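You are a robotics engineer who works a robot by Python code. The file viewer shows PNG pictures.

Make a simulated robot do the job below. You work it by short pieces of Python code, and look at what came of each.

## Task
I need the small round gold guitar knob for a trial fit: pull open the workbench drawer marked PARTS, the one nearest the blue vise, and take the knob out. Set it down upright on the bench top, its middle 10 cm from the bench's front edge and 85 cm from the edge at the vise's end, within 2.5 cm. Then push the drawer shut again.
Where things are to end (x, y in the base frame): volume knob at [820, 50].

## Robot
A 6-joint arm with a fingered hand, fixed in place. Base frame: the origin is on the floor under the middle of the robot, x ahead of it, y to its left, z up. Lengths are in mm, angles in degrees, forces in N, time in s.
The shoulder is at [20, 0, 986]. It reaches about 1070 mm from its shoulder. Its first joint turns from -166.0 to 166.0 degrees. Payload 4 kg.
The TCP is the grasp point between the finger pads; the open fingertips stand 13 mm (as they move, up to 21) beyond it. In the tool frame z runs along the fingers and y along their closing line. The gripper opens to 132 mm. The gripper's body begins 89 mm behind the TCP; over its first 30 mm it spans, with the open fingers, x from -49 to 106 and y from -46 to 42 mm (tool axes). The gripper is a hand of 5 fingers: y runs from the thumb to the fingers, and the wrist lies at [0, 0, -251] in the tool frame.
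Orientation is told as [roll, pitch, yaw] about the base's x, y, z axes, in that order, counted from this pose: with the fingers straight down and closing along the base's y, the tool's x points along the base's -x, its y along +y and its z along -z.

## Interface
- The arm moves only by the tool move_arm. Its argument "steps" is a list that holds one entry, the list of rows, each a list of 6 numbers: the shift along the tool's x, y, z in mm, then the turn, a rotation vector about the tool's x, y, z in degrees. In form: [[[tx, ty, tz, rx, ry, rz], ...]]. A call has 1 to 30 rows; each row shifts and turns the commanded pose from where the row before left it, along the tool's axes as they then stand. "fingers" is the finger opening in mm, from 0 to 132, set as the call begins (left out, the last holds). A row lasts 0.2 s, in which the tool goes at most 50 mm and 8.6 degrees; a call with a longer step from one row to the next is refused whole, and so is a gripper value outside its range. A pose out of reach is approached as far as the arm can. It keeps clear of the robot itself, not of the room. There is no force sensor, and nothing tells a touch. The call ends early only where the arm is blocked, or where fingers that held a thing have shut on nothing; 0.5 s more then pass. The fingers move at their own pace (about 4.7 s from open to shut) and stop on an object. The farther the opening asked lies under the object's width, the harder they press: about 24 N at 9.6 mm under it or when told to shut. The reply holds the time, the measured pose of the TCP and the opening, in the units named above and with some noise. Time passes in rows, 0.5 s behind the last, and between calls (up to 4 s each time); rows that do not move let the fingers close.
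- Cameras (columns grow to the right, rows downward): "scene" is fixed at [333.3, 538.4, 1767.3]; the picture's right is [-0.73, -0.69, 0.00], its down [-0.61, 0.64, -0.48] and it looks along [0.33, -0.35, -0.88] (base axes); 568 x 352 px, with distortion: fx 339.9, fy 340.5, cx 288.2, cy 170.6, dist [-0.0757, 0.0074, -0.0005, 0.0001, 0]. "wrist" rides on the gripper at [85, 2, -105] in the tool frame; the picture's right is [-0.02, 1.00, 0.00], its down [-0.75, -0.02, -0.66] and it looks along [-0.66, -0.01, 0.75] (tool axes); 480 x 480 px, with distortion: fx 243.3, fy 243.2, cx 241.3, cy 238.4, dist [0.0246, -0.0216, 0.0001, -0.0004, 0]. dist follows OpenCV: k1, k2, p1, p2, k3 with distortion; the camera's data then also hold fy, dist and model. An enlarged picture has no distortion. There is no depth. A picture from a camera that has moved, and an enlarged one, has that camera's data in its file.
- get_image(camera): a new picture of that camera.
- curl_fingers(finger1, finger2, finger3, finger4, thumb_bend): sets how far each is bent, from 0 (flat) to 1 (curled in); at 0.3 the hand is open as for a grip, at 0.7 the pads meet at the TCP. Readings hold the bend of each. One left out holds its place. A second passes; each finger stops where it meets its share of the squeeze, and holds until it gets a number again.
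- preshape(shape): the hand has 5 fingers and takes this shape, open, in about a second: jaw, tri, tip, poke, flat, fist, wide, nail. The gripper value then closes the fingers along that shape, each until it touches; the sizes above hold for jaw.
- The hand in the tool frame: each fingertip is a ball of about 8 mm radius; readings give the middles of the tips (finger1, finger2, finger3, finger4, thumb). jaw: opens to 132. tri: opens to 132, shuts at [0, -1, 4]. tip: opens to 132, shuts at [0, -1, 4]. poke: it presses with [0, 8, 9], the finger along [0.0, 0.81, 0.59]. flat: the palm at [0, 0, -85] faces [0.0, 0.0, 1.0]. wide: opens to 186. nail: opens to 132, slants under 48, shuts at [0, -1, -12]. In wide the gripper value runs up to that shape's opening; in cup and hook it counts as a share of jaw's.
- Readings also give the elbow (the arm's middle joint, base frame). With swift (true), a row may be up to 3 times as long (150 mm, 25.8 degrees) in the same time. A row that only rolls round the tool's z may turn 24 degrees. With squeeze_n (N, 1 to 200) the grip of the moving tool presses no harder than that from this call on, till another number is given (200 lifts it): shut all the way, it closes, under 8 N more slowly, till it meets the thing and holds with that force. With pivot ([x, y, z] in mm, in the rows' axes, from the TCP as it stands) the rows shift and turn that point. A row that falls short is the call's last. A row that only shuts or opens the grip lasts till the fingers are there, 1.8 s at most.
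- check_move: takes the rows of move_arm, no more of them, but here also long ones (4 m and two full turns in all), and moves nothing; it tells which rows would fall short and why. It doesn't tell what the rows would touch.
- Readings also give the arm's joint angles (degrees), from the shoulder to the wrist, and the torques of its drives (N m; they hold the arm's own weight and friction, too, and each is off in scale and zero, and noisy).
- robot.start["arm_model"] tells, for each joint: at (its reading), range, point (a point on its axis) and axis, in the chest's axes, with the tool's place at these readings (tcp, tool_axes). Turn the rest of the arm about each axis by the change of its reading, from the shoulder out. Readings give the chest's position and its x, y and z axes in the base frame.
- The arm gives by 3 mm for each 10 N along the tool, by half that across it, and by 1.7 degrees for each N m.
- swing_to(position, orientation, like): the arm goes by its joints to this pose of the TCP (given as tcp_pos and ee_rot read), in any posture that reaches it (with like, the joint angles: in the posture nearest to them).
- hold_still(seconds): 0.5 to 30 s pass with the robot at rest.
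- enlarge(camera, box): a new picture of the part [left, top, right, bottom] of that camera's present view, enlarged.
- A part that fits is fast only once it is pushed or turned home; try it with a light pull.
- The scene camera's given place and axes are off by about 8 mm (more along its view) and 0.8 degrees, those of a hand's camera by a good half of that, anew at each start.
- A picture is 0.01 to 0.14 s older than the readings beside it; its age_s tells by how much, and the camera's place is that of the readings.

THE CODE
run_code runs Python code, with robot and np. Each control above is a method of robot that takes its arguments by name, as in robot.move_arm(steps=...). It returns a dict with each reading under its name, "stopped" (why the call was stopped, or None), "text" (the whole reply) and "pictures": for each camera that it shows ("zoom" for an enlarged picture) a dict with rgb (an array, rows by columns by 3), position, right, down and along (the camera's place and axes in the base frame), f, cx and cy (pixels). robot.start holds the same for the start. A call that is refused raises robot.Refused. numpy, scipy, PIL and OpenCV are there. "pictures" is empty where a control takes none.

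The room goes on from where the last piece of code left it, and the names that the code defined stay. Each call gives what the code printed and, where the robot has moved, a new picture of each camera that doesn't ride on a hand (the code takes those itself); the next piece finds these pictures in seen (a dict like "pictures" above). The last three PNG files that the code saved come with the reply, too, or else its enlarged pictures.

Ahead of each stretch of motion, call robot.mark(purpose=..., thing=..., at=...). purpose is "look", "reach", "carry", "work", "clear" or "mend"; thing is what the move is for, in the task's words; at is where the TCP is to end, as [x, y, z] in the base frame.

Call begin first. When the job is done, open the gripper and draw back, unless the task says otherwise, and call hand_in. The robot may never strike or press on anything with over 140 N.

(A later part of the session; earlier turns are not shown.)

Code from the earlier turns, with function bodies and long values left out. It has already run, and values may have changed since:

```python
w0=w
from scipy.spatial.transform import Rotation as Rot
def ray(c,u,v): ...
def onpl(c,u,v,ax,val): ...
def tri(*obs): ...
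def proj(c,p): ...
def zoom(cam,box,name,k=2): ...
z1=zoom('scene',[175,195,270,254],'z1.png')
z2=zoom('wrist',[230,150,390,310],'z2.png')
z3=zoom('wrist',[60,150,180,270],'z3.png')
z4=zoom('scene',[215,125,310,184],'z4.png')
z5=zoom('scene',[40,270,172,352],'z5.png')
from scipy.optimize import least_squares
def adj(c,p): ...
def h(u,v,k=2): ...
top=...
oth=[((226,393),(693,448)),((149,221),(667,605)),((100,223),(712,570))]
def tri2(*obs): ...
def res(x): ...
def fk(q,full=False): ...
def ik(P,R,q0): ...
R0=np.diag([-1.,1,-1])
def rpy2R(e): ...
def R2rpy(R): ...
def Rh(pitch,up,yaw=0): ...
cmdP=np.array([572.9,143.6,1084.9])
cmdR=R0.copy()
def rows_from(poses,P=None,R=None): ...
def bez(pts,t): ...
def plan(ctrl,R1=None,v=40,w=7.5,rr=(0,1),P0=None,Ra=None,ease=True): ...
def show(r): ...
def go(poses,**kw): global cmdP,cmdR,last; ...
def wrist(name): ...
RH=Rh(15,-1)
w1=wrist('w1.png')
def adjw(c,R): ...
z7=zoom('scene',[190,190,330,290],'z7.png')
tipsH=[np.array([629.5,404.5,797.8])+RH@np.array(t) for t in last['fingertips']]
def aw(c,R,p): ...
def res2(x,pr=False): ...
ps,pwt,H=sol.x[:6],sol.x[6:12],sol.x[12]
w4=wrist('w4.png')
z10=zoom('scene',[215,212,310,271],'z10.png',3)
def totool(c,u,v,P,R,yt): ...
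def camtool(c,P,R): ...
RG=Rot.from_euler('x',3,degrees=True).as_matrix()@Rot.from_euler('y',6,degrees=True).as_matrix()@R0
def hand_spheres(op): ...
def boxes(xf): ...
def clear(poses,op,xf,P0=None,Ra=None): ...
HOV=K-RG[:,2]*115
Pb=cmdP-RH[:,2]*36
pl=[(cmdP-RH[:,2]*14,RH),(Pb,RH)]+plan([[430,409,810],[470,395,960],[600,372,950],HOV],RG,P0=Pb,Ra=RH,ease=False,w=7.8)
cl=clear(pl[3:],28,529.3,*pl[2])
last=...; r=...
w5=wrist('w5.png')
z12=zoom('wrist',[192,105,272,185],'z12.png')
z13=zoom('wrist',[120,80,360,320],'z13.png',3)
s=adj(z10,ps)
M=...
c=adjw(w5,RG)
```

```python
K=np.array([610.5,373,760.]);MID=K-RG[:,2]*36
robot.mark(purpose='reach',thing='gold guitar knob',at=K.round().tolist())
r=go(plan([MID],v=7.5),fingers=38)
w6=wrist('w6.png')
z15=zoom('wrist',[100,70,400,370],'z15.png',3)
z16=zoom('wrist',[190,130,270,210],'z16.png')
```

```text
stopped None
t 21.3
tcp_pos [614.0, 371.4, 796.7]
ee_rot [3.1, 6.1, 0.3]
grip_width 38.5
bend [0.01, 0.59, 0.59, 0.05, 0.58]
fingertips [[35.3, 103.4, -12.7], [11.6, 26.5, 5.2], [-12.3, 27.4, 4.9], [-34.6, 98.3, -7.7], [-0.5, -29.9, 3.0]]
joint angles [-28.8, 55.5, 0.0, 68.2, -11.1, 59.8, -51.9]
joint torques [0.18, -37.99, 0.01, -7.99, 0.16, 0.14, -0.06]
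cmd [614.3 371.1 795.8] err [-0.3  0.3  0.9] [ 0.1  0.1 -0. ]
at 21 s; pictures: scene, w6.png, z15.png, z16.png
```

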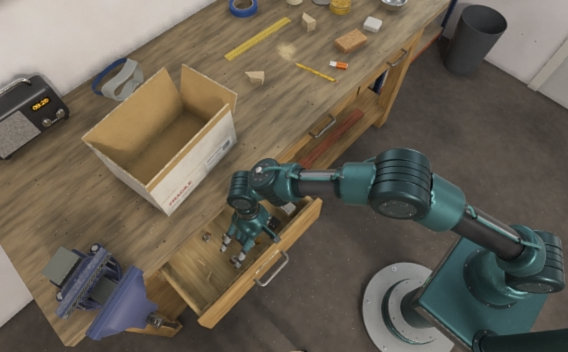

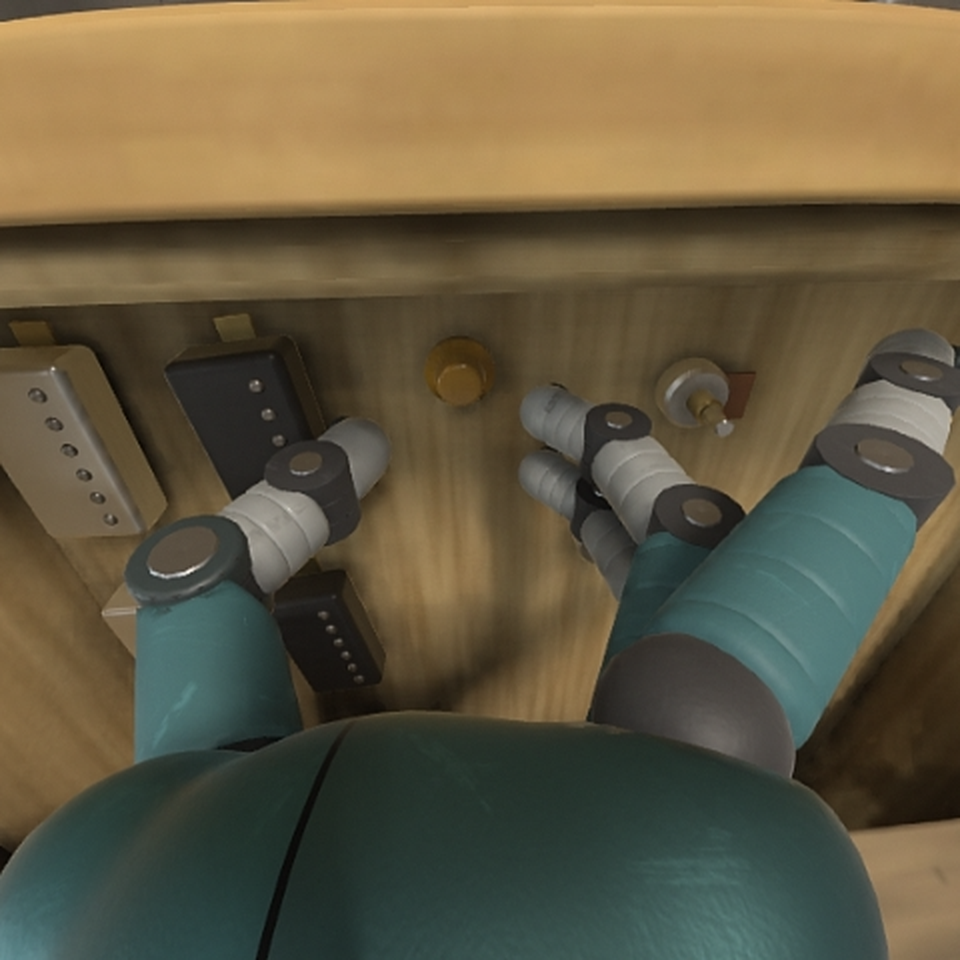

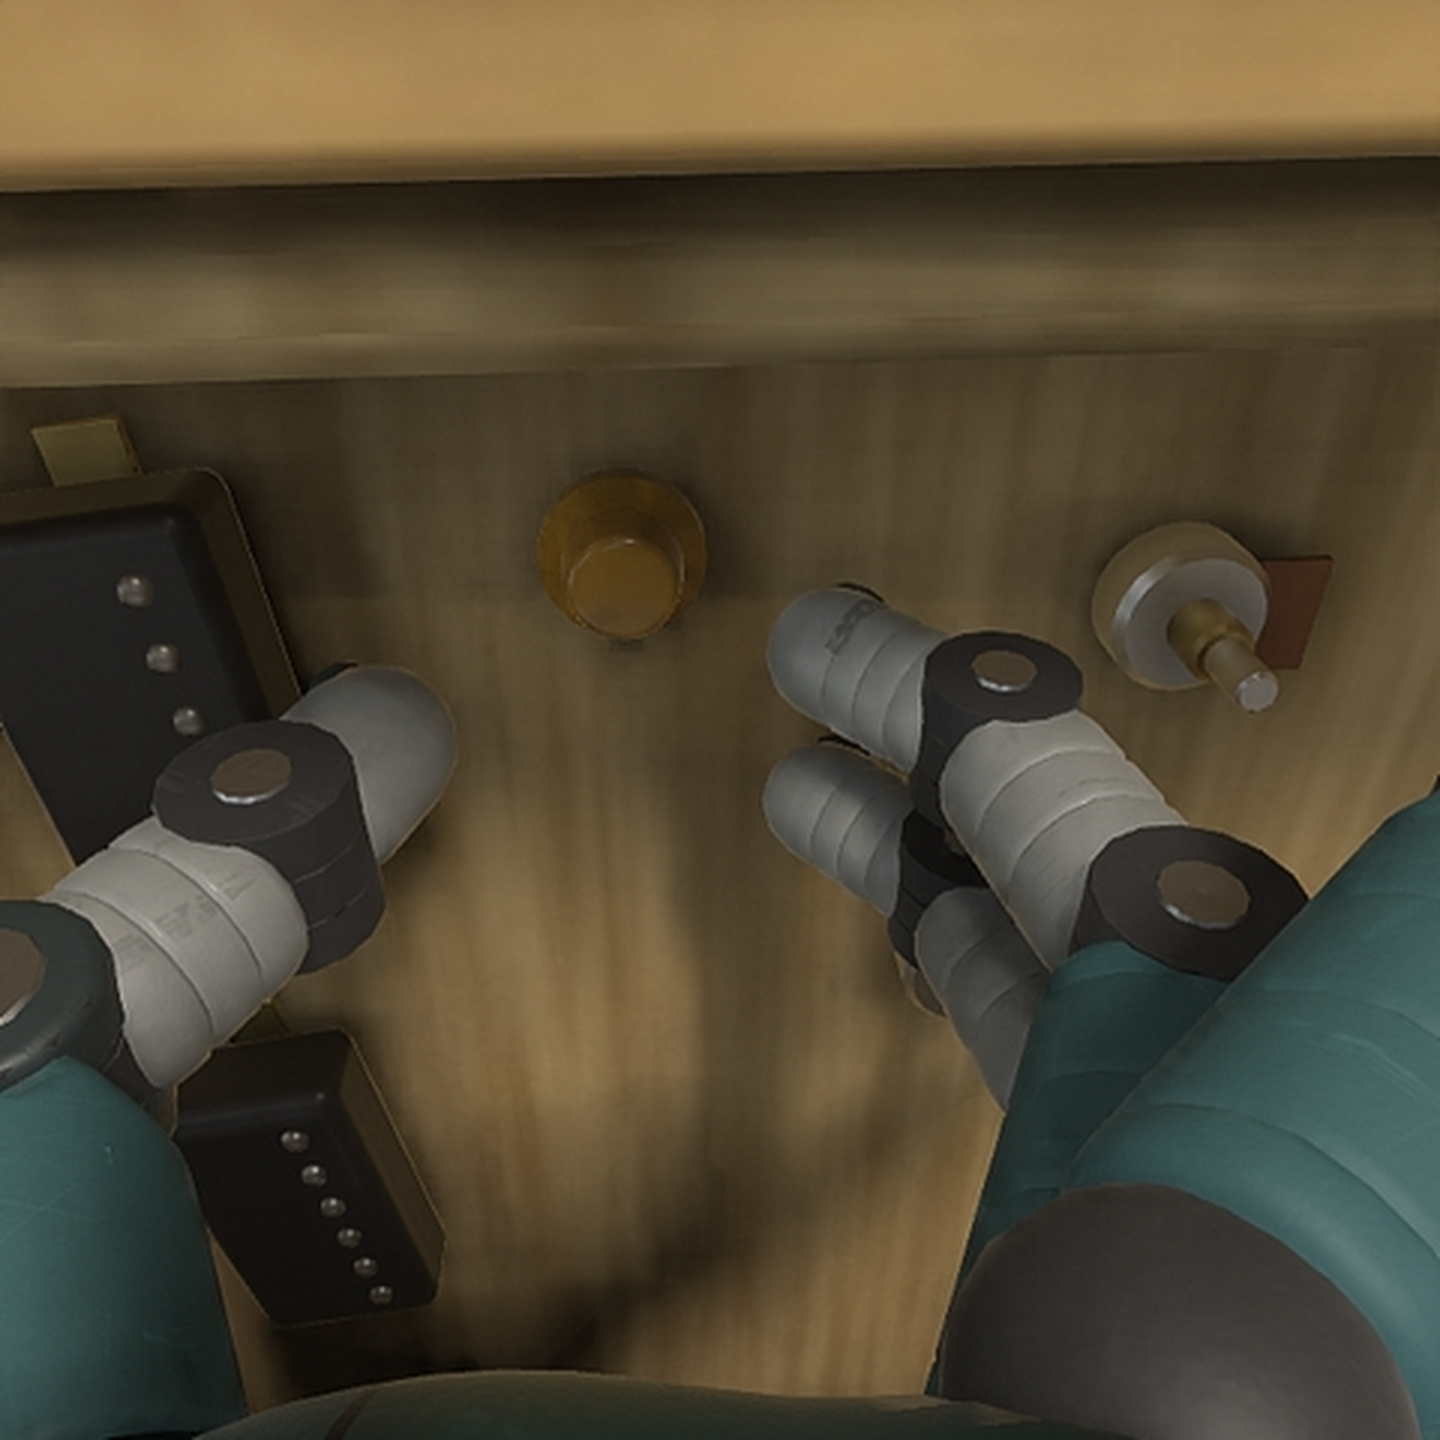

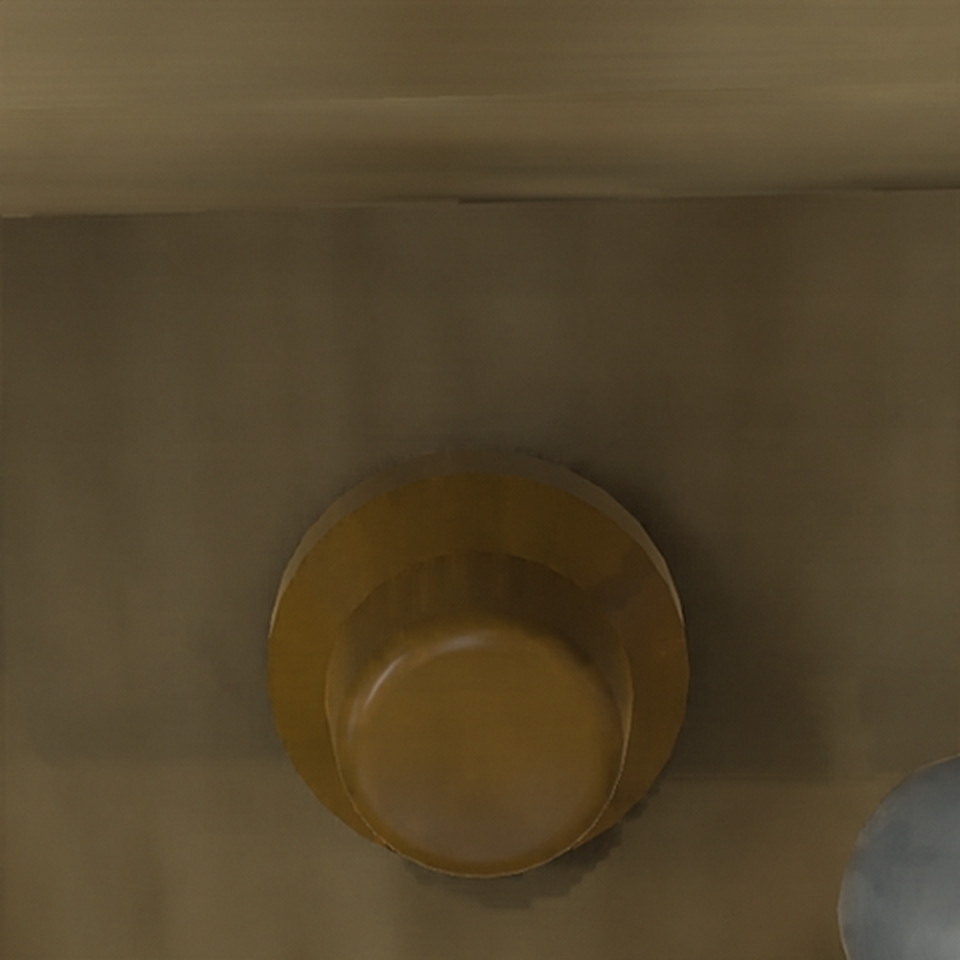

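```python
a=adjw(z13,RG);b=adjw(z15,RG)
print([adjw(c,RG)['position'] for c in (w5,z12,z13,w6,z15,z16)])
M2={'screw1':((228,395),(134,591)),'tab a':((127,254),(32,428)),'tab b':((204,245),(118,419)),'pot1 top':((1258,494),(1257,691)),'pot1 tab':((1340,387),(1333,557)),'pot1 tab2':((1316,503),(1298,667)),'p2s1':((346,1004),(294,1140)),'p2s6':((425,1195),(381,1294))}
for k,(p,q) in M2.items():print(k,tri((a,*h(*p,3)),(b,*h(*q,3))))
a=adjw(z12,RG);b=adjw(z16,RG)
print('top',tri((a,*h(487,520)),(b,*h(484,748))))
def circ(obs):
    def f(x):return [np.linalg.norm(onpl(c,*h(*p),2,x[2])[:2]-x[:2])-x[3] for c,pts in obs for p in pts]
    s=least_squares(f,[610,373,750,10.]);return s.x,s.fun
print('skirt rim',circ([(a,[(323,482),(640,482),(480,315),(482,644),(369,600),(597,595)]),(b,[(268,675),(689,675),(478,474),(330,810),(635,808)])]))
print('body foot',circ([(a,[(367,492),(598,492),(482,372)]),(b,[(325,703),(633,703),(480,552),(372,594),(590,594)])]))
print('top rim',circ([(a,[(382,520),(592,515),(485,408),(487,626)]),(b,[(339,745),(628,742),(484,617),(484,877)])]))
for Z in(742,744,746,748):print(Z,onpl(b,*h(478,449),2,Z),onpl(a,*h(480,303),2,Z))
b=adjw(z15,RG);Pm=np.array([614.1,371.3,796.5])
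for i,uv in((1,(826,652)),(2,(816,798)),(4,(388,735))):
    p=Pm+RG@np.array(last['fingertips'][i]);print(p,onpl(b,*h(*uv,3),2,p[2]))
print('front inner top',tri((adjw(w5,RG),*h(470,121)),(adjw(w6,RG),*h(470,211))),'inner wall edge',tri((adjw(w5,RG),*h(470,190)),(adjw(w6,RG),*h(470,293))))
```

```text
[array([546.9, 371.6, 988.8]), array([546.9, 371.6, 988.8]), array([546.9, 371.6, 988.8]), array([538.2, 374.5, 912.9]), array([538.2, 374.5, 912.9]), array([538.2, 374.5, 912.9])]
screw1 (array([602.3, 308.6, 766.7]), [0.1, 0.1])
tab a (array([586.9, 292.1, 745.7]), [0.1, 0.1])
tab b (array([586.3, 303.5, 744.4]), [0.1, 0.1])
pot1 top (array([618.6, 458.7, 776.3]), [0.0, 0.0])
pot1 tab (array([609.6, 478. , 753.7]), [0.1, 0.1])
pot1 tab2 (array([628.1, 478.3, 753.3]), [0.1, 0.1])
p2s1 (array([713.2, 306.8, 766.1]), [0.2, 0.2])
p2s6 (array([764.1, 314.6, 765.7]), [0.2, 0.2])
top (array([609.1, 373.1, 756.5]), [0.1, 0.1])
skirt rim (array([608.9, 372.9, 747.1,  12.7]), array([-0.1, -0. ,  0. , -0.1,  0.2,  0. ,  0. , -0. , -0. , -0.1,  0.1]))
body foot (array([608.7, 372.9, 750.6,   9.1]), array([-0. ,  0. , -0. ,  0.1, -0. , -0. , -0.1,  0.1]))
top rim (array([608.7, 373.1, 757.7,   8.1]), array([-0.1, -0. , -0. ,  0. ,  0.2,  0.1, -0.1, -0.1]))
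742 [596.5 373.4 742. ] [596.4 373.3 742. ]
744 [595.8 373.4 744. ] [596.  373.3 744. ]
746 [595.2 373.4 746. ] [595.6 373.3 746. ]
748 [594.5 373.4 748. ] [595.2 373.3 748. ]
[602.  398.  793.9] [600.8 395.9 793.9]
[625.8 399.  791.8] [622.6 396.2 791.8]
[614.3 341.6 791.9] [610.7 344.3 791.9]
front inner top (array([545.1, 375.4, 853.1]), [0.4, 0.4]) inner wall edge (array([560.7, 375.6, 825.2]), [0.4, 0.4])
at 21 s; pictures: none, as the robot has not moved
```

```python
z17=zoom('wrist',[150,160,310,320],'z17.png',3)
z18=zoom('wrist',[400,140,480,220],'z18.png',2)
rs=[robot.get_image(camera='wrist') for i in range(6)]
print([ (r.get('tcp_pos'),r.get('fingertips')) for r in rs[:3]])
```

```text
[(None, None), (None, None), (None, None)]
at 21 s; pictures: z17.png, z18.png
```

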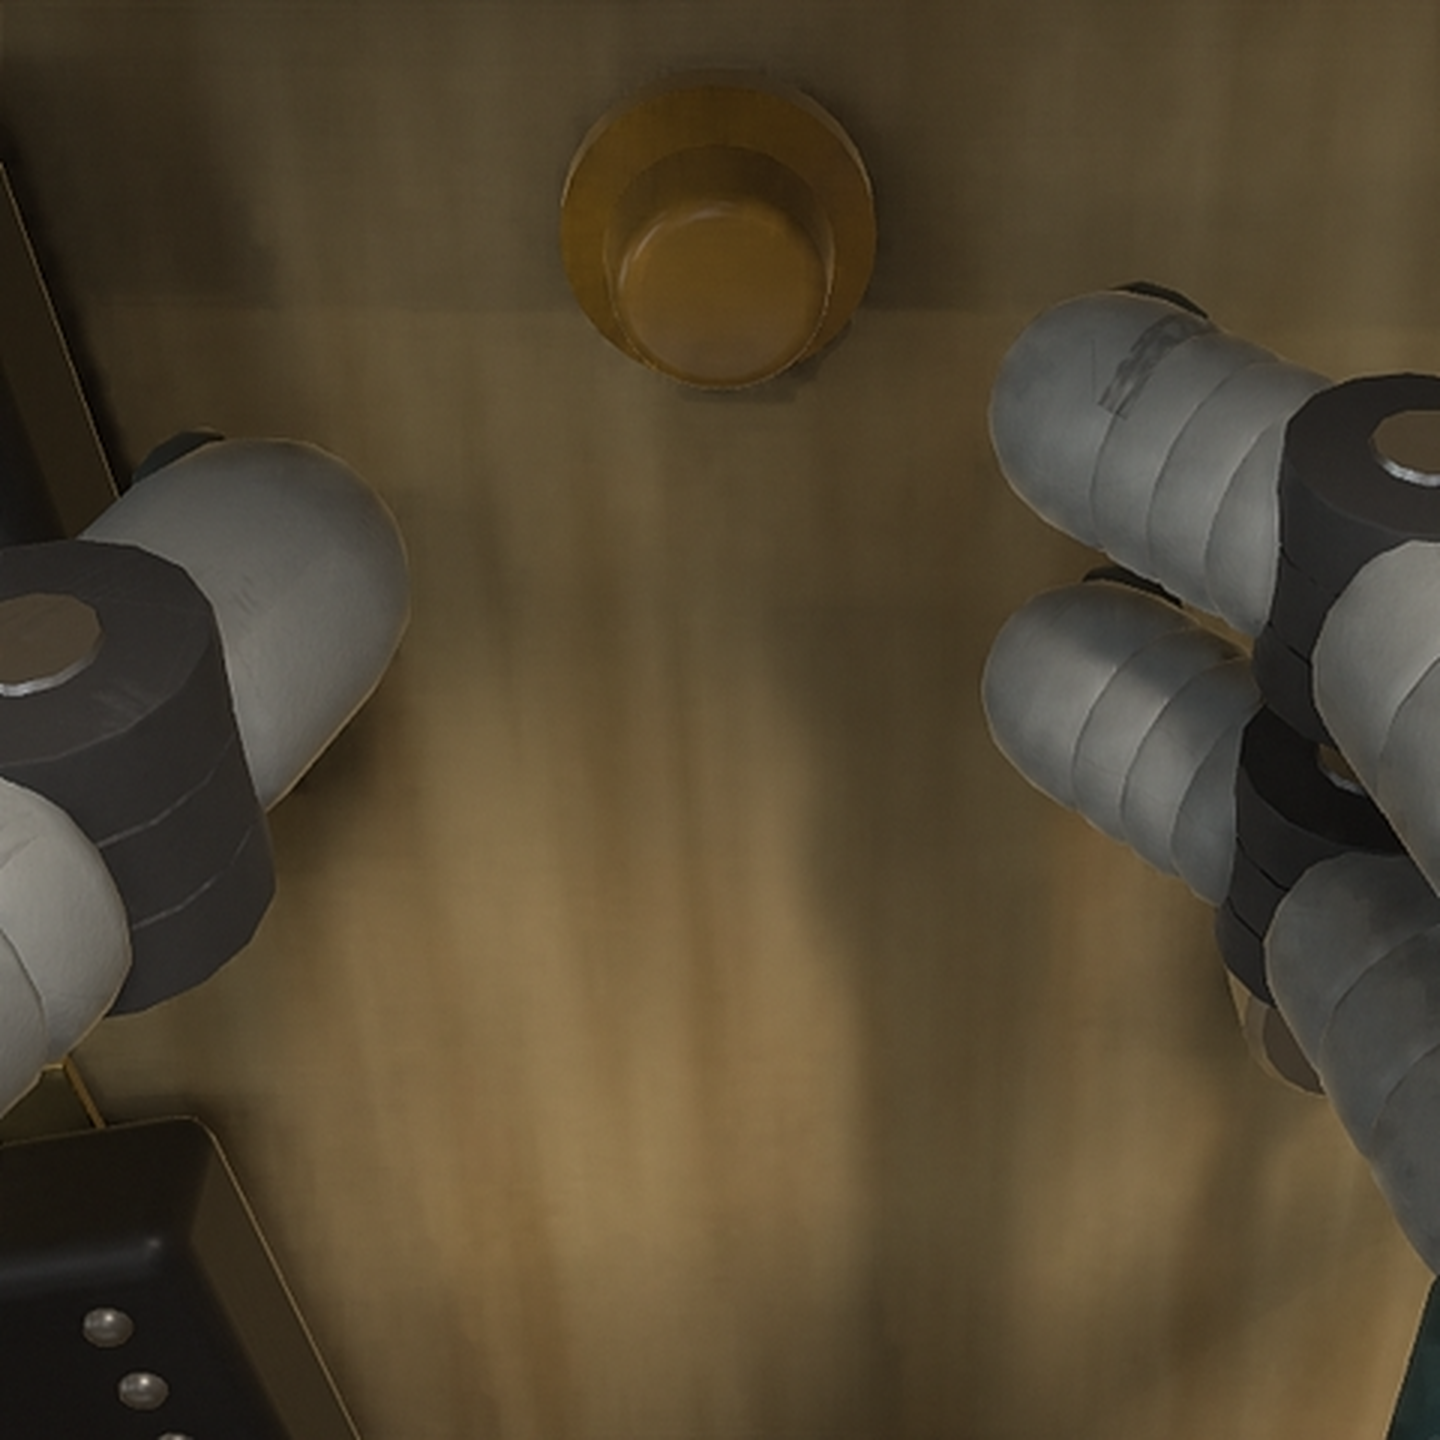

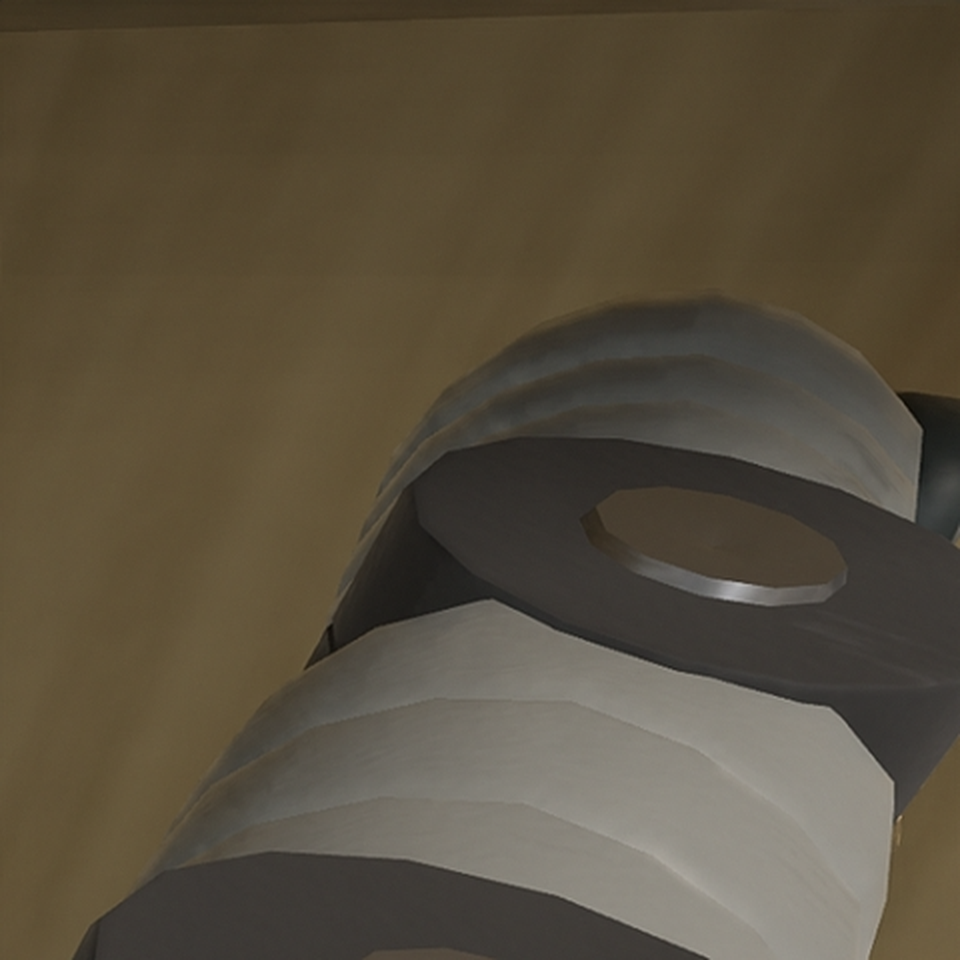

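```python
sil={1:[(989,415),(1000,362),(1030,322),(1075,298),(1110,291),(1000,468),(1035,512)],2:[(982,690),(995,640),(1030,600),(1080,583),(995,740),(1025,775)],4:[(410,595),(400,530),(370,483),(325,448),(270,437),(398,648)]}
T6={1:np.array([11.8,26.9,5.1]),2:np.array([-11.8,27.2,5.]),4:np.array([0,-29.7,3.])}
def res3(x,pr=False):
    ps,pt,H,rf,rt,xe=x[:6],x[6:12],x[12],x[13],x[14],x[15];r=[]
    r+=list(ps[:3]/6)+list(ps[3:]/.5)+list(pt[:3]/4)+list(pt[3:]/.35)+[(rf-8.2)/.5,(rt-10)/.7,(xe-720)/2]
    A=lambda c:adj(c,ps)
    for a,b in top:
        p,e=tri2((aw(z2,R0,pt),*h(*a)),(A(z4),*h(*b)));r+=list(e/.8)+[(p[2]-H)/1.5]
    for i,(a,b) in enumerate(oth):
        p,e=tri2((aw(z2,R0,pt),*h(*a)),(A(z4),*h(*b)));r+=list(e/.8)
        if i==0:r.append((p[0]-xe)/2)
    p,e=tri2((aw(w0,R0,pt),*h(476,291)),(A(z1),*h(1090,107)));r+=list(e/3)
    p=onpl(A(z5),*h(231,637),2,H);r+=[(p[0]-xe)/2,(p[1]-900)/4]
    r.append((onpl(aw(z2,R0,pt),*h(300,445),2,H)[0]-xe)/2)
    for a,b,c in(((164,294),(619,99),(497,676)),((171,340),(563,139),(542,683))):
        p,e=tri2((aw(w1,RH,pt),*h(*a)),(A(z1),*h(*b)),(aw(w5,RG,pt),*h(*c)));r+=list(e/.6)+[(p[0]-xe)/1]
        if pr:print('speck',p,e)
    for i,uv in((0,(531,308)),(2,(455,384)),(3,(416,420))):
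        o,d=ray(A(z7),*h(*uv));r+=list(np.cross(tipsH[i]-o,d)/1.5)
    for i,pts in sil.items():
        for uv in pts:
            o,d=ray(aw(z17,RG,pt),*h(*uv,3));e=np.linalg.norm(np.cross(Pm+RG@T6[i]-o,d))-(rt if i==4 else rf);r.append(e/.4)
            if pr:print(round(e,1),end=' ')
    for k in('screw1','tab a','tab b','pot1 top','pot1 tab','pot1 tab2'):
        p,e=tri2((aw(z13,RG,pt),*h(*M2[k][0],3)),(aw(z15,RG,pt),*h(*M2[k][1],3)),(A(z10),*h(*M[k][1],3)));r+=list(e/.7)
        if pr:print('\n',k,p,np.abs(e).max().round(1),end='')
    p,e=tri2((aw(w4,RH,pt),*h(196,301)),(A(z10),*h(1139,652,3)));r+=list(e/.7)
    return np.array(r)
sol=least_squares(res3,np.r_[ps,pwt,H,8,10,720],jac='3-point');np.set_printoptions(precision=2);print(sol.x,sol.cost);print(np.sqrt(np.diag(np.linalg.inv(sol.jac.T@sol.jac))));np.set_printoptions(precision=1)
_=res3(sol.x,True);ps,pwt,H=sol.x[:6],sol.x[6:12],sol.x[12]
a=adjw(z12,RG);b=adjw(z16,RG)
print('\nskirt rim',circ([(a,[(323,482),(640,482),(480,315),(482,644),(369,600),(597,595)]),(b,[(268,675),(689,675),(478,474),(330,810),(635,808)])])[0])
print('top rim',circ([(a,[(382,520),(592,515),(485,408),(487,626)]),(b,[(339,745),(628,742),(484,617),(484,877)])])[0])
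```

```text
[  1.24   1.22   9.52  -0.38   0.3   -0.28   2.96   8.45  -7.02   0.18  -0.    -0.23 901.74   7.88  10.41 716.18] 17.634825884280176
[3.92 4.06 2.61 0.22 0.21 0.15 0.7  0.59 0.86 0.18 0.15 0.17 1.51 0.21 0.29 0.72]
speck [716.  379.9 883.8] [ 0.  -0.3  0.2  0.2  0.1  0.1 -0.2  0.2 -0.3]
speck [716.  396.8 888. ] [ 0.1 -0.3  0.1 -0.   0.  -0.  -0.1  0.3 -0.1]
0.1 0.0 -0.1 -0.3 -0.4 0.2 0.2 0.1 0.2 0.3 0.1 -0.2 -0.4 -0.0 0.1 0.2 0.2 -0.3 -0.1 
 screw1 [601.  309.6 771.7] 0.3
 tab a [585.4 293.8 752.5] 0.6
 tab b [584.9 304.5 750. ] 0.3
 pot1 top [616.6 458.6 782. ] 0.1
 pot1 tab [607.6 477.7 759.6] 0.3
 pot1 tab2 [625.6 478.1 759.1] 0.5
skirt rim [607.2 373.5 752.4  12.6]
top rim [607.  373.7 763.    8.1]
at 21 s; pictures: none, as the robot has not moved
```

```python
P00=np.array([572.9,143.6,1084.9])
sil0=[(z2,(35.2,73.9,5.1),0,[(750,90),(765,50),(795,18)]),(z2,(11.8,73.9,5.1),0,[(680,330),(690,290),(715,262)]),(z2,(-11.8,73.9,5.1),0,[(622,520),(632,480),(660,452)]),(z2,(-35.2,73.9,5.1),0,[(577,670),(587,630),(612,605)]),(z3,(0,-76.2,3),1,[(477,600),(465,550),(430,510),(380,483),(320,470)])]
nom=dict(position=np.array([85.,2,-105]))
print(camtool(z2,P00,R0)['position'],camtool(z17,Pm,RG)['position'],camtool(z2,P00,R0)['along']*100,camtool(z17,Pm,RG)['along']*100)
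Pa,Ra_=np.array(robot.start['tcp_pos']),rpy2R(robot.start['ee_rot'])
def res4(x,pr=False):
    r=list(res3(x))
    for c,t,th,pts in sil0:
        for uv in pts:
            o,d=ray(aw(c,R0,x[6:12]),*h(*uv));e=np.linalg.norm(np.cross(Pa+Ra_@np.array(t)-o,d))-x[13+th];r.append(e/.4)
            if pr:print(round(e,1),end=' ')
    return np.array(r)
_=res4(sol.x,True);print()
sol=least_squares(res4,sol.x,jac='3-point');np.set_printoptions(precision=2);print(sol.x,sol.cost);print(np.sqrt(np.diag(np.linalg.inv(sol.jac.T@sol.jac))));np.set_printoptions(precision=1)
_=res4(sol.x,True);ps,pwt,H=sol.x[:6],sol.x[6:12],sol.x[12]
a=adjw(z12,RG);b=adjw(z16,RG)
print('\nskirt rim',circ([(a,[(323,482),(640,482),(480,315),(482,644),(369,600),(597,595)]),(b,[(268,675),(689,675),(478,474),(330,810),(635,808)])])[0])
print('top rim',circ([(a,[(382,520),(592,515),(485,408),(487,626)]),(b,[(339,745),(628,742),(484,617),(484,877)])])[0])
for k,(p,q) in M2.items():print(k,tri((adjw(z13,RG),*h(*p,3)),(adjw(z15,RG),*h(*q,3))))
```

```text
[  85.4    1.4 -105. ] [  85.9    1.6 -104.8] [-65.9  -1.2  75.2] [-65.5  -1.4  75.5]
-0.9 -1.1 -1.2 -0.9 -1.1 -1.1 -0.7 -1.1 -1.0 -0.9 -1.0 -0.5 0.3 0.3 -0.2 -0.7 -0.9 
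[ -0.87   1.77   8.24  -0.44   0.18  -0.27   2.41   8.24  -5.61   0.28  -0.02  -0.22 900.35   8.1   10.44 716.01] 30.06767316088248
[3.88 4.02 2.34 0.21 0.21 0.15 0.4  0.52 0.44 0.15 0.14 0.13 1.3  0.21 0.25 0.7 ]
-0.1 -0.3 -0.6 -0.1 -0.2 -0.4 -0.1 -0.2 -0.3 -0.3 -0.1 0.2 0.5 0.5 0.1 -0.4 -0.6 
skirt rim [607.7 373.  750.8  12.6]
top rim [607.5 373.2 761.3   8.1]
screw1 (array([601.5, 308.8, 769.7]), [0.0, 0.0])
tab a (array([586.1, 292.2, 748.6]), [0.0, 0.0])
tab b (array([585.5, 303.6, 747.4]), [0.2, 0.2])
pot1 top (array([617.3, 458.6, 779.6]), [0.0, 0.0])
pot1 tab (array([608.2, 477.7, 757.1]), [0.1, 0.1])
pot1 tab2 (array([626.7, 478. , 756.7]), [0.1, 0.1])
p2s1 (array([712.2, 307.2, 769. ]), [0.1, 0.1])
p2s6 (array([763. , 315.1, 768.4]), [0.1, 0.1])
at 21 s; pictures: none, as the robot has not moved
```

```python
K=np.array([608.3,370.2,762.2])
robot.mark(purpose='reach',thing='gold guitar knob',at=K.round().tolist())
r=go(plan([K],v=11),fingers=29)
w7=wrist('w7.png')
z19=zoom('wrist',[170,160,290,280],'z19.png',2)
```

```text
stopped None
t 22.8
tcp_pos [608.1, 369.8, 765.1]
ee_rot [2.7, 6.0, 0.1]
grip_width 28.5
bend [0.04, 0.61, 0.61, 0.04, 0.61]
fingertips [[34.9, 98.2, -9.2], [11.7, 21.5, 4.8], [-12.3, 21.6, 4.6], [-34.6, 98.3, -7.7], [0.2, -24.0, 4.0]]
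joint angles [-29.1, 57.1, 0.0, 70.2, -9.6, 56.2, -53.1]
joint torques [0.12, -32.59, 0.06, -6.82, 0.2, -0.13, -0.15]
cmd [608.3 370.2 762.2] err [-0.2 -0.4  2.9] [-0.3  0.  -0.2]
at 23 s; pictures: scene, w7.png, z19.png
```

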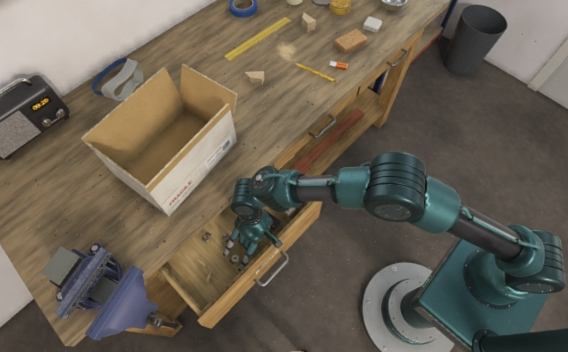

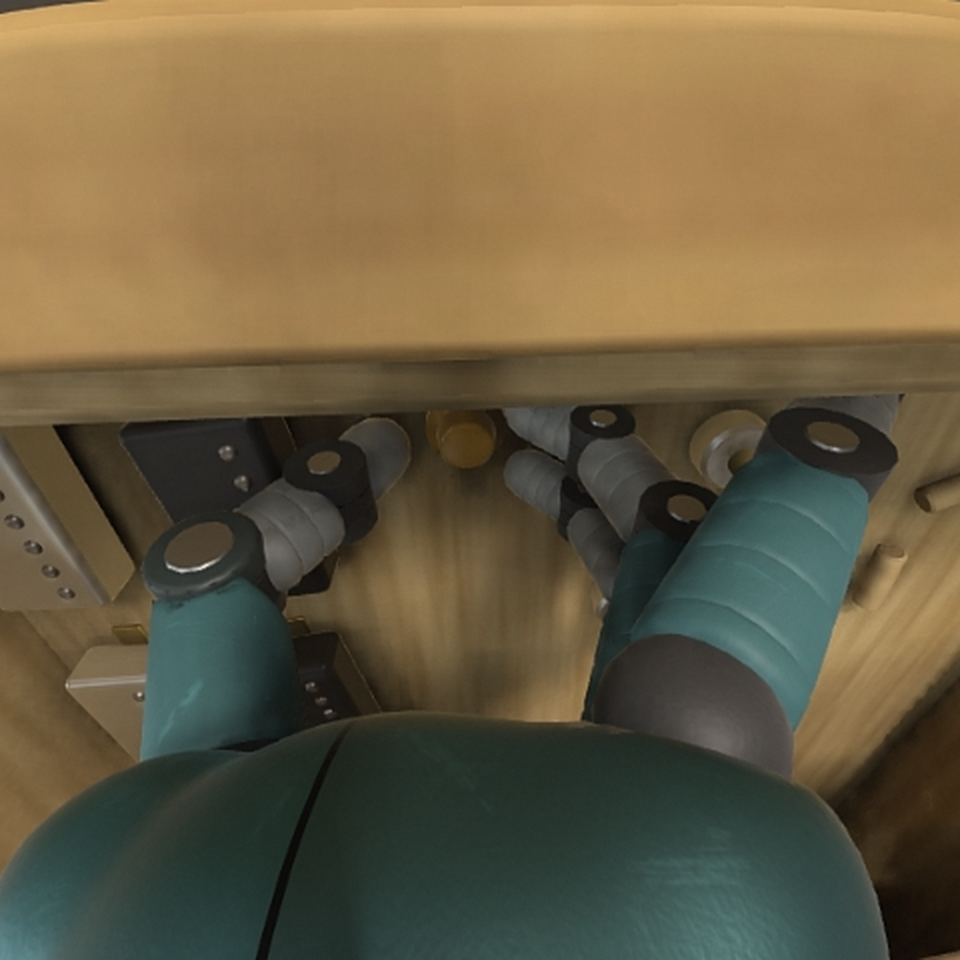

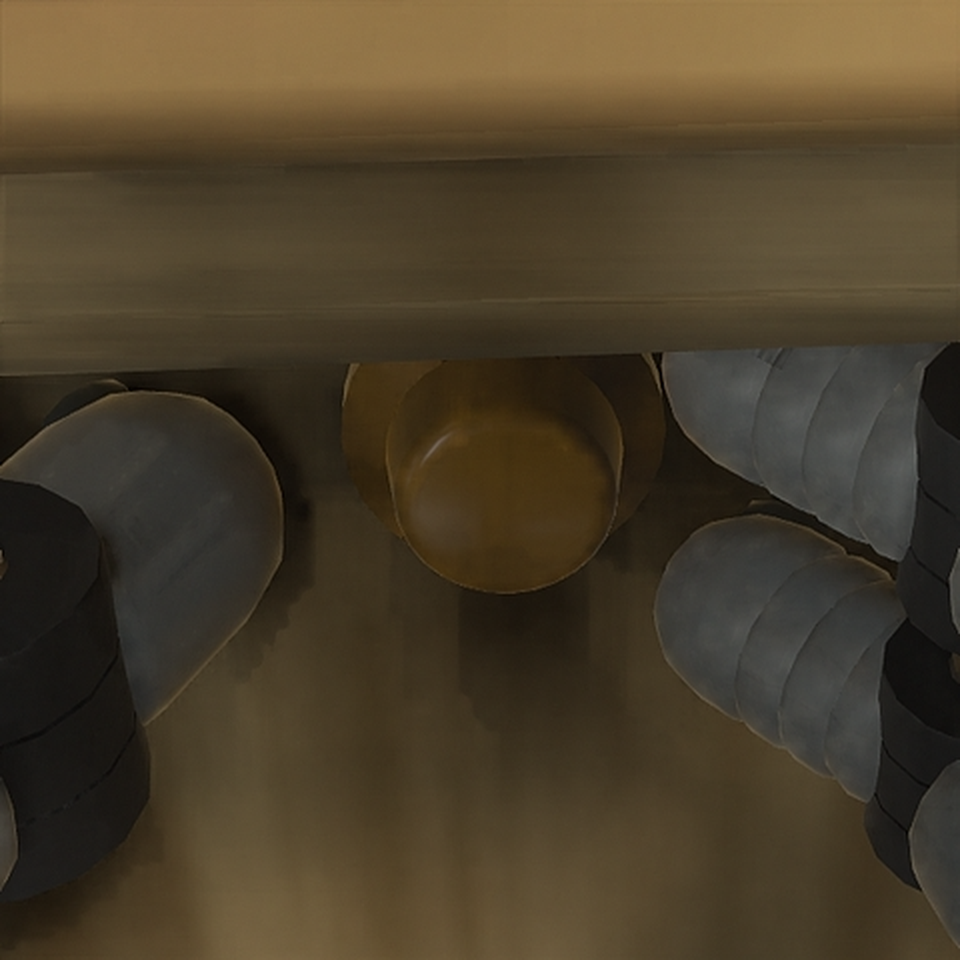

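```python
c=adjw(z19,RG);Pn=np.array(last['tcp_pos']);Rn=rpy2R(last['ee_rot'])
a=adjw(z12,RG);b=adjw(z16,RG)
x,_=circ([(a,[(382,520),(592,515),(485,408),(487,626)]),(b,[(339,745),(628,742),(484,617),(484,877)]),(c,[(396,505),(617,500),(506,593),(430,568),(585,566)])]);print('top rim',x,_,Rn.T@(x[:3]-Pn))
x,_=circ([(a,[(323,482),(640,482),(480,315),(482,644),(369,600),(597,595)]),(b,[(268,675),(689,675),(478,474),(330,810),(635,808)]),(c,[(342,425),(664,425),(380,520),(630,518)])]);print('skirt',x,_,Rn.T@(x[:3]-Pn))
print('screw',tri((adjw(z13,RG),*h(228,395,3)),(adjw(w7,RG),*h(226,452))))
print([Pn+Rn@np.array(t) for t in last['fingertips']],c['position'])
print('wall edge',tri((adjw(w5,RG),*h(470,190)),(adjw(w7,RG),*h(470,410))),'front',tri((adjw(w5,RG),*h(470,121)),(adjw(w7,RG),*h(470,358))))
```

```text
top rim [607.4 372.9 761.6   8.1] [-0.4  0.3 -0.   0.  -0.3  0.5 -0.1 -0.1  0.5 -0.5 -0.   0.4 -0.3] [0.4 2.9 3.7]
skirt [607.6 372.8 751.1  12.6] [-0.2  0.2  0.1 -0.1  0.1  0.1 -0.3  0.3  0.  -0.3  0.3  0.4 -0.6  0.4 -0.3] [-1.   2.3 14.1]
screw (array([601. , 308.9, 770.9]), [0.4, 0.4])
[array([574.7, 467.4, 782.5]), array([596. , 391.5, 762.6]), array([619.9, 391.6, 760.3]), array([643.6, 467.7, 773.7]), array([607.4, 346. , 760. ])] [533.  373.6 883.6]
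wall edge (array([559.5, 374.4, 832. ]), [0.8, 0.8]) front (array([544.2, 374.5, 854.9]), [0.7, 0.7])
at 23 s; pictures: none, as the robot has not moved
```

```python
RG2=Rot.from_euler('x',-1.5,degrees=True).as_matrix()@Rot.from_euler('y',4.5,degrees=True).as_matrix()@R0
K2=np.array([608.0,370.6,762.8])
robot.mark(purpose='reach',thing='gold guitar knob',at=K2.round().tolist())
r=go([(K2,RG2)],fingers=21,squeeze_n=8)
Pn=np.array(last['tcp_pos']);Rn=rpy2R(last['ee_rot']);print([Pn+Rn@np.array(t) for t in last['fingertips']])
w8=wrist('w8.png')
z20=zoom('wrist',[170,160,290,280],'z20.png',2)
```

```text
stopped None
t 23.6
tcp_pos [607.1, 371.4, 763.0]
ee_rot [-1.4, 4.4, -0.2]
grip_width 20.9
bend [0.11, 0.67, 0.67, 0.14, 0.64]
fingertips [[34.5, 93.2, -3.9], [12.2, 13.9, 3.8], [-12.3, 13.0, 3.1], [-34.9, 88.9, -0.3], [-0.3, -16.1, 1.3]]
joint angles [-31.5, 57.4, 0.0, 69.7, -2.4, 57.3, -56.4]
joint torques [0.52, -36.54, 0.32, -7.62, 0.34, 0.35, -0.09]
cmd [608.  370.6 762.8] err [-0.9  0.8  0.2] [ 0.1 -0.1 -0.1]
[array([573.2, 464.8, 767.3]), array([594.7, 385.2, 759.8]), array([619.1, 384.3, 758.6]), array([642.1, 460.2, 758.5]), array([607.3, 355.3, 762.1])]
at 24 s; pictures: scene, w8.png, z20.png
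```

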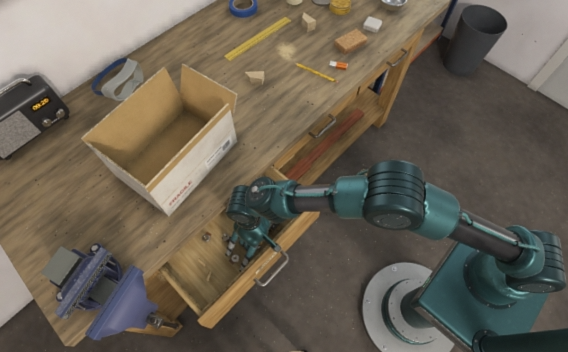

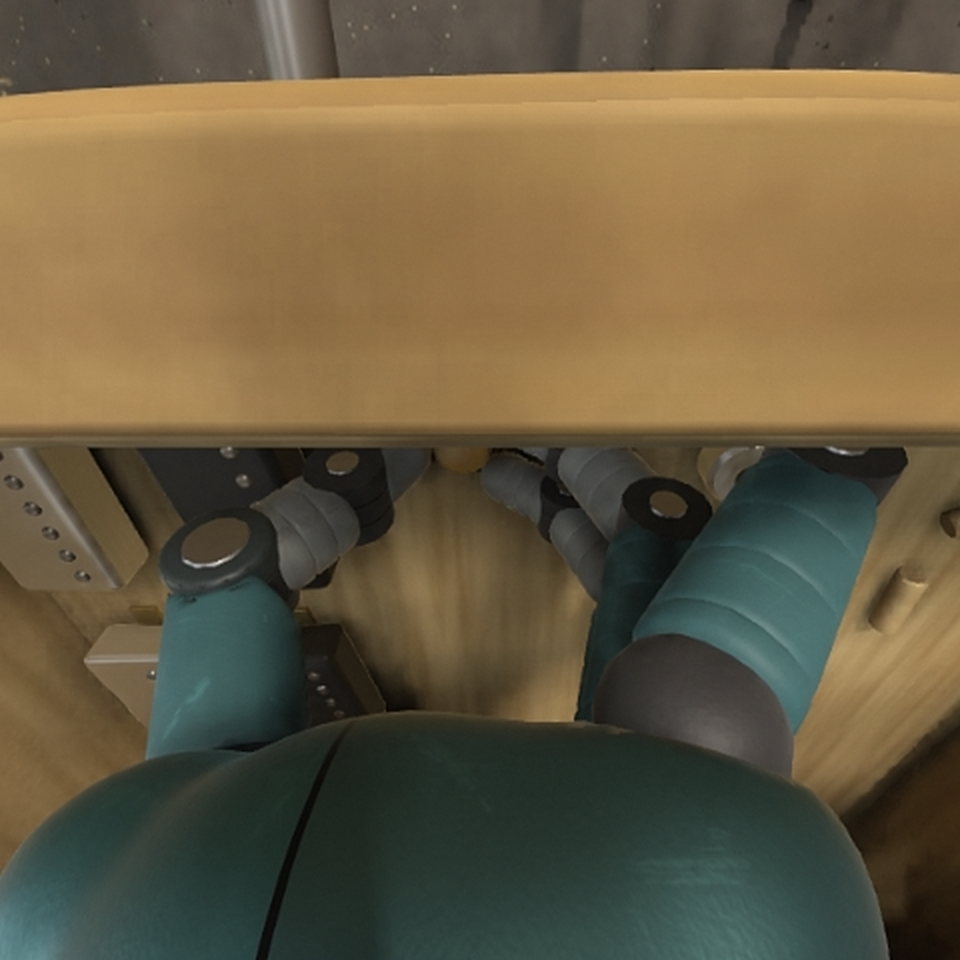

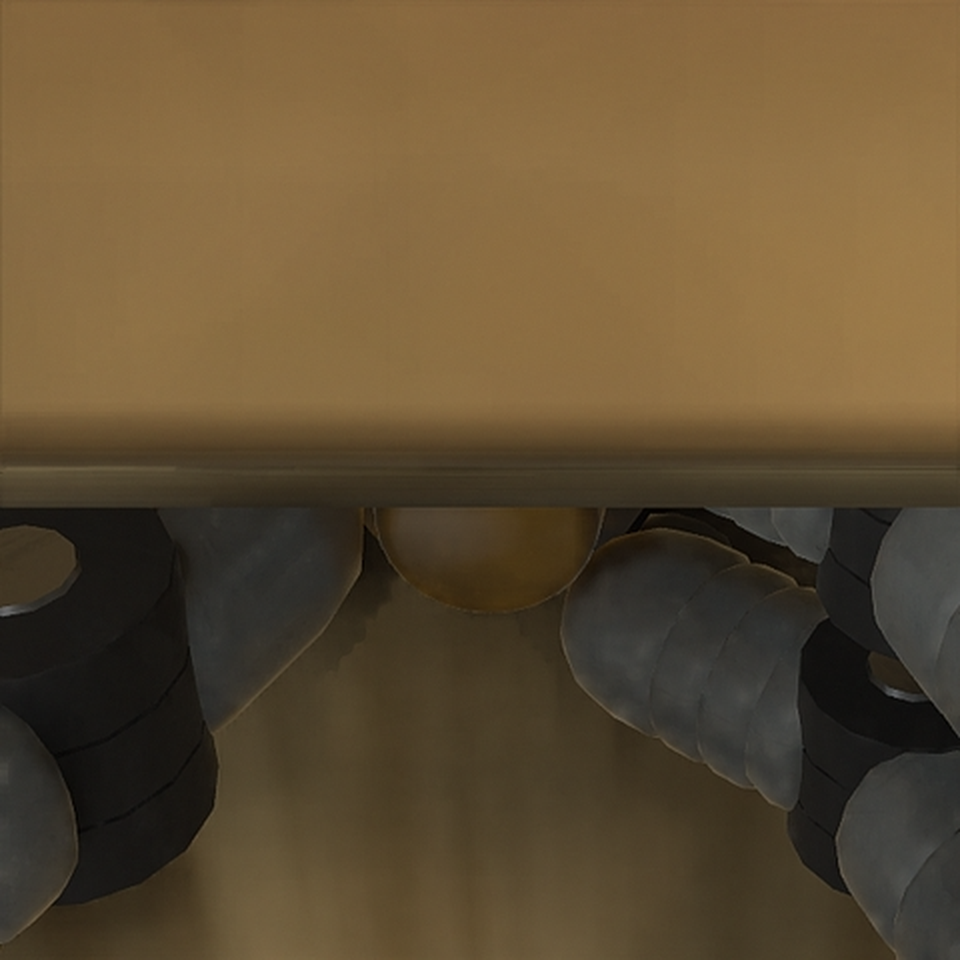

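```python
RG3=Rot.from_euler('y',4.5,degrees=True).as_matrix()@R0
K3=np.array([608.2,370.6,762.1])
r=go([(K3,RG3)]*4,fingers=0,squeeze_n=8)
Pg=np.array(last['tcp_pos']);Rg=rpy2R(last['ee_rot']);print([Pg+Rg@np.array(t) for t in last['fingertips']])
z21=zoom('wrist',[170,160,290,280],'z21.png',2)
if r['grip_width']>15:
    robot.mark(purpose='carry',thing='gold guitar knob',at=[820,48,915])
    r=go(plan([K3+[4,0,36]],v=10))
w9=wrist('w9.png')
z22=zoom('wrist',[170,160,290,280],'z22.png',2)
```

```text
stopped None
t 25.1
tcp_pos [607.4, 371.2, 764.8]
ee_rot [0.0, 4.5, -0.2]
grip_width 9.8
bend [0.06, 0.67, 0.68, 0.07, 0.67]
fingertips [[35.1, 97.8, -7.5], [11.9, 12.0, 6.0], [-12.3, 12.5, 4.9], [-35.0, 97.9, -6.9], [0.0, -14.9, 3.2]]
joint angles [-31.0, 57.0, 0.0, 70.4, -4.2, 56.4, -55.4]
joint torques [0.15, -34.26, 0.18, -6.75, 0.01, 0.24, 0.06]
cmd [608.2 370.6 762.1] err [-0.8  0.6  2.7] [-0.   0.  -0.2]
[array([573.3, 469.1, 775. ]), array([595.1, 383.2, 759.8]), array([619.3, 383.7, 759. ]), array([643.2, 469. , 768.9]), array([607.1, 356.3, 761.6])]
at 25 s; pictures: scene, z21.png, w9.png, z22.png
```

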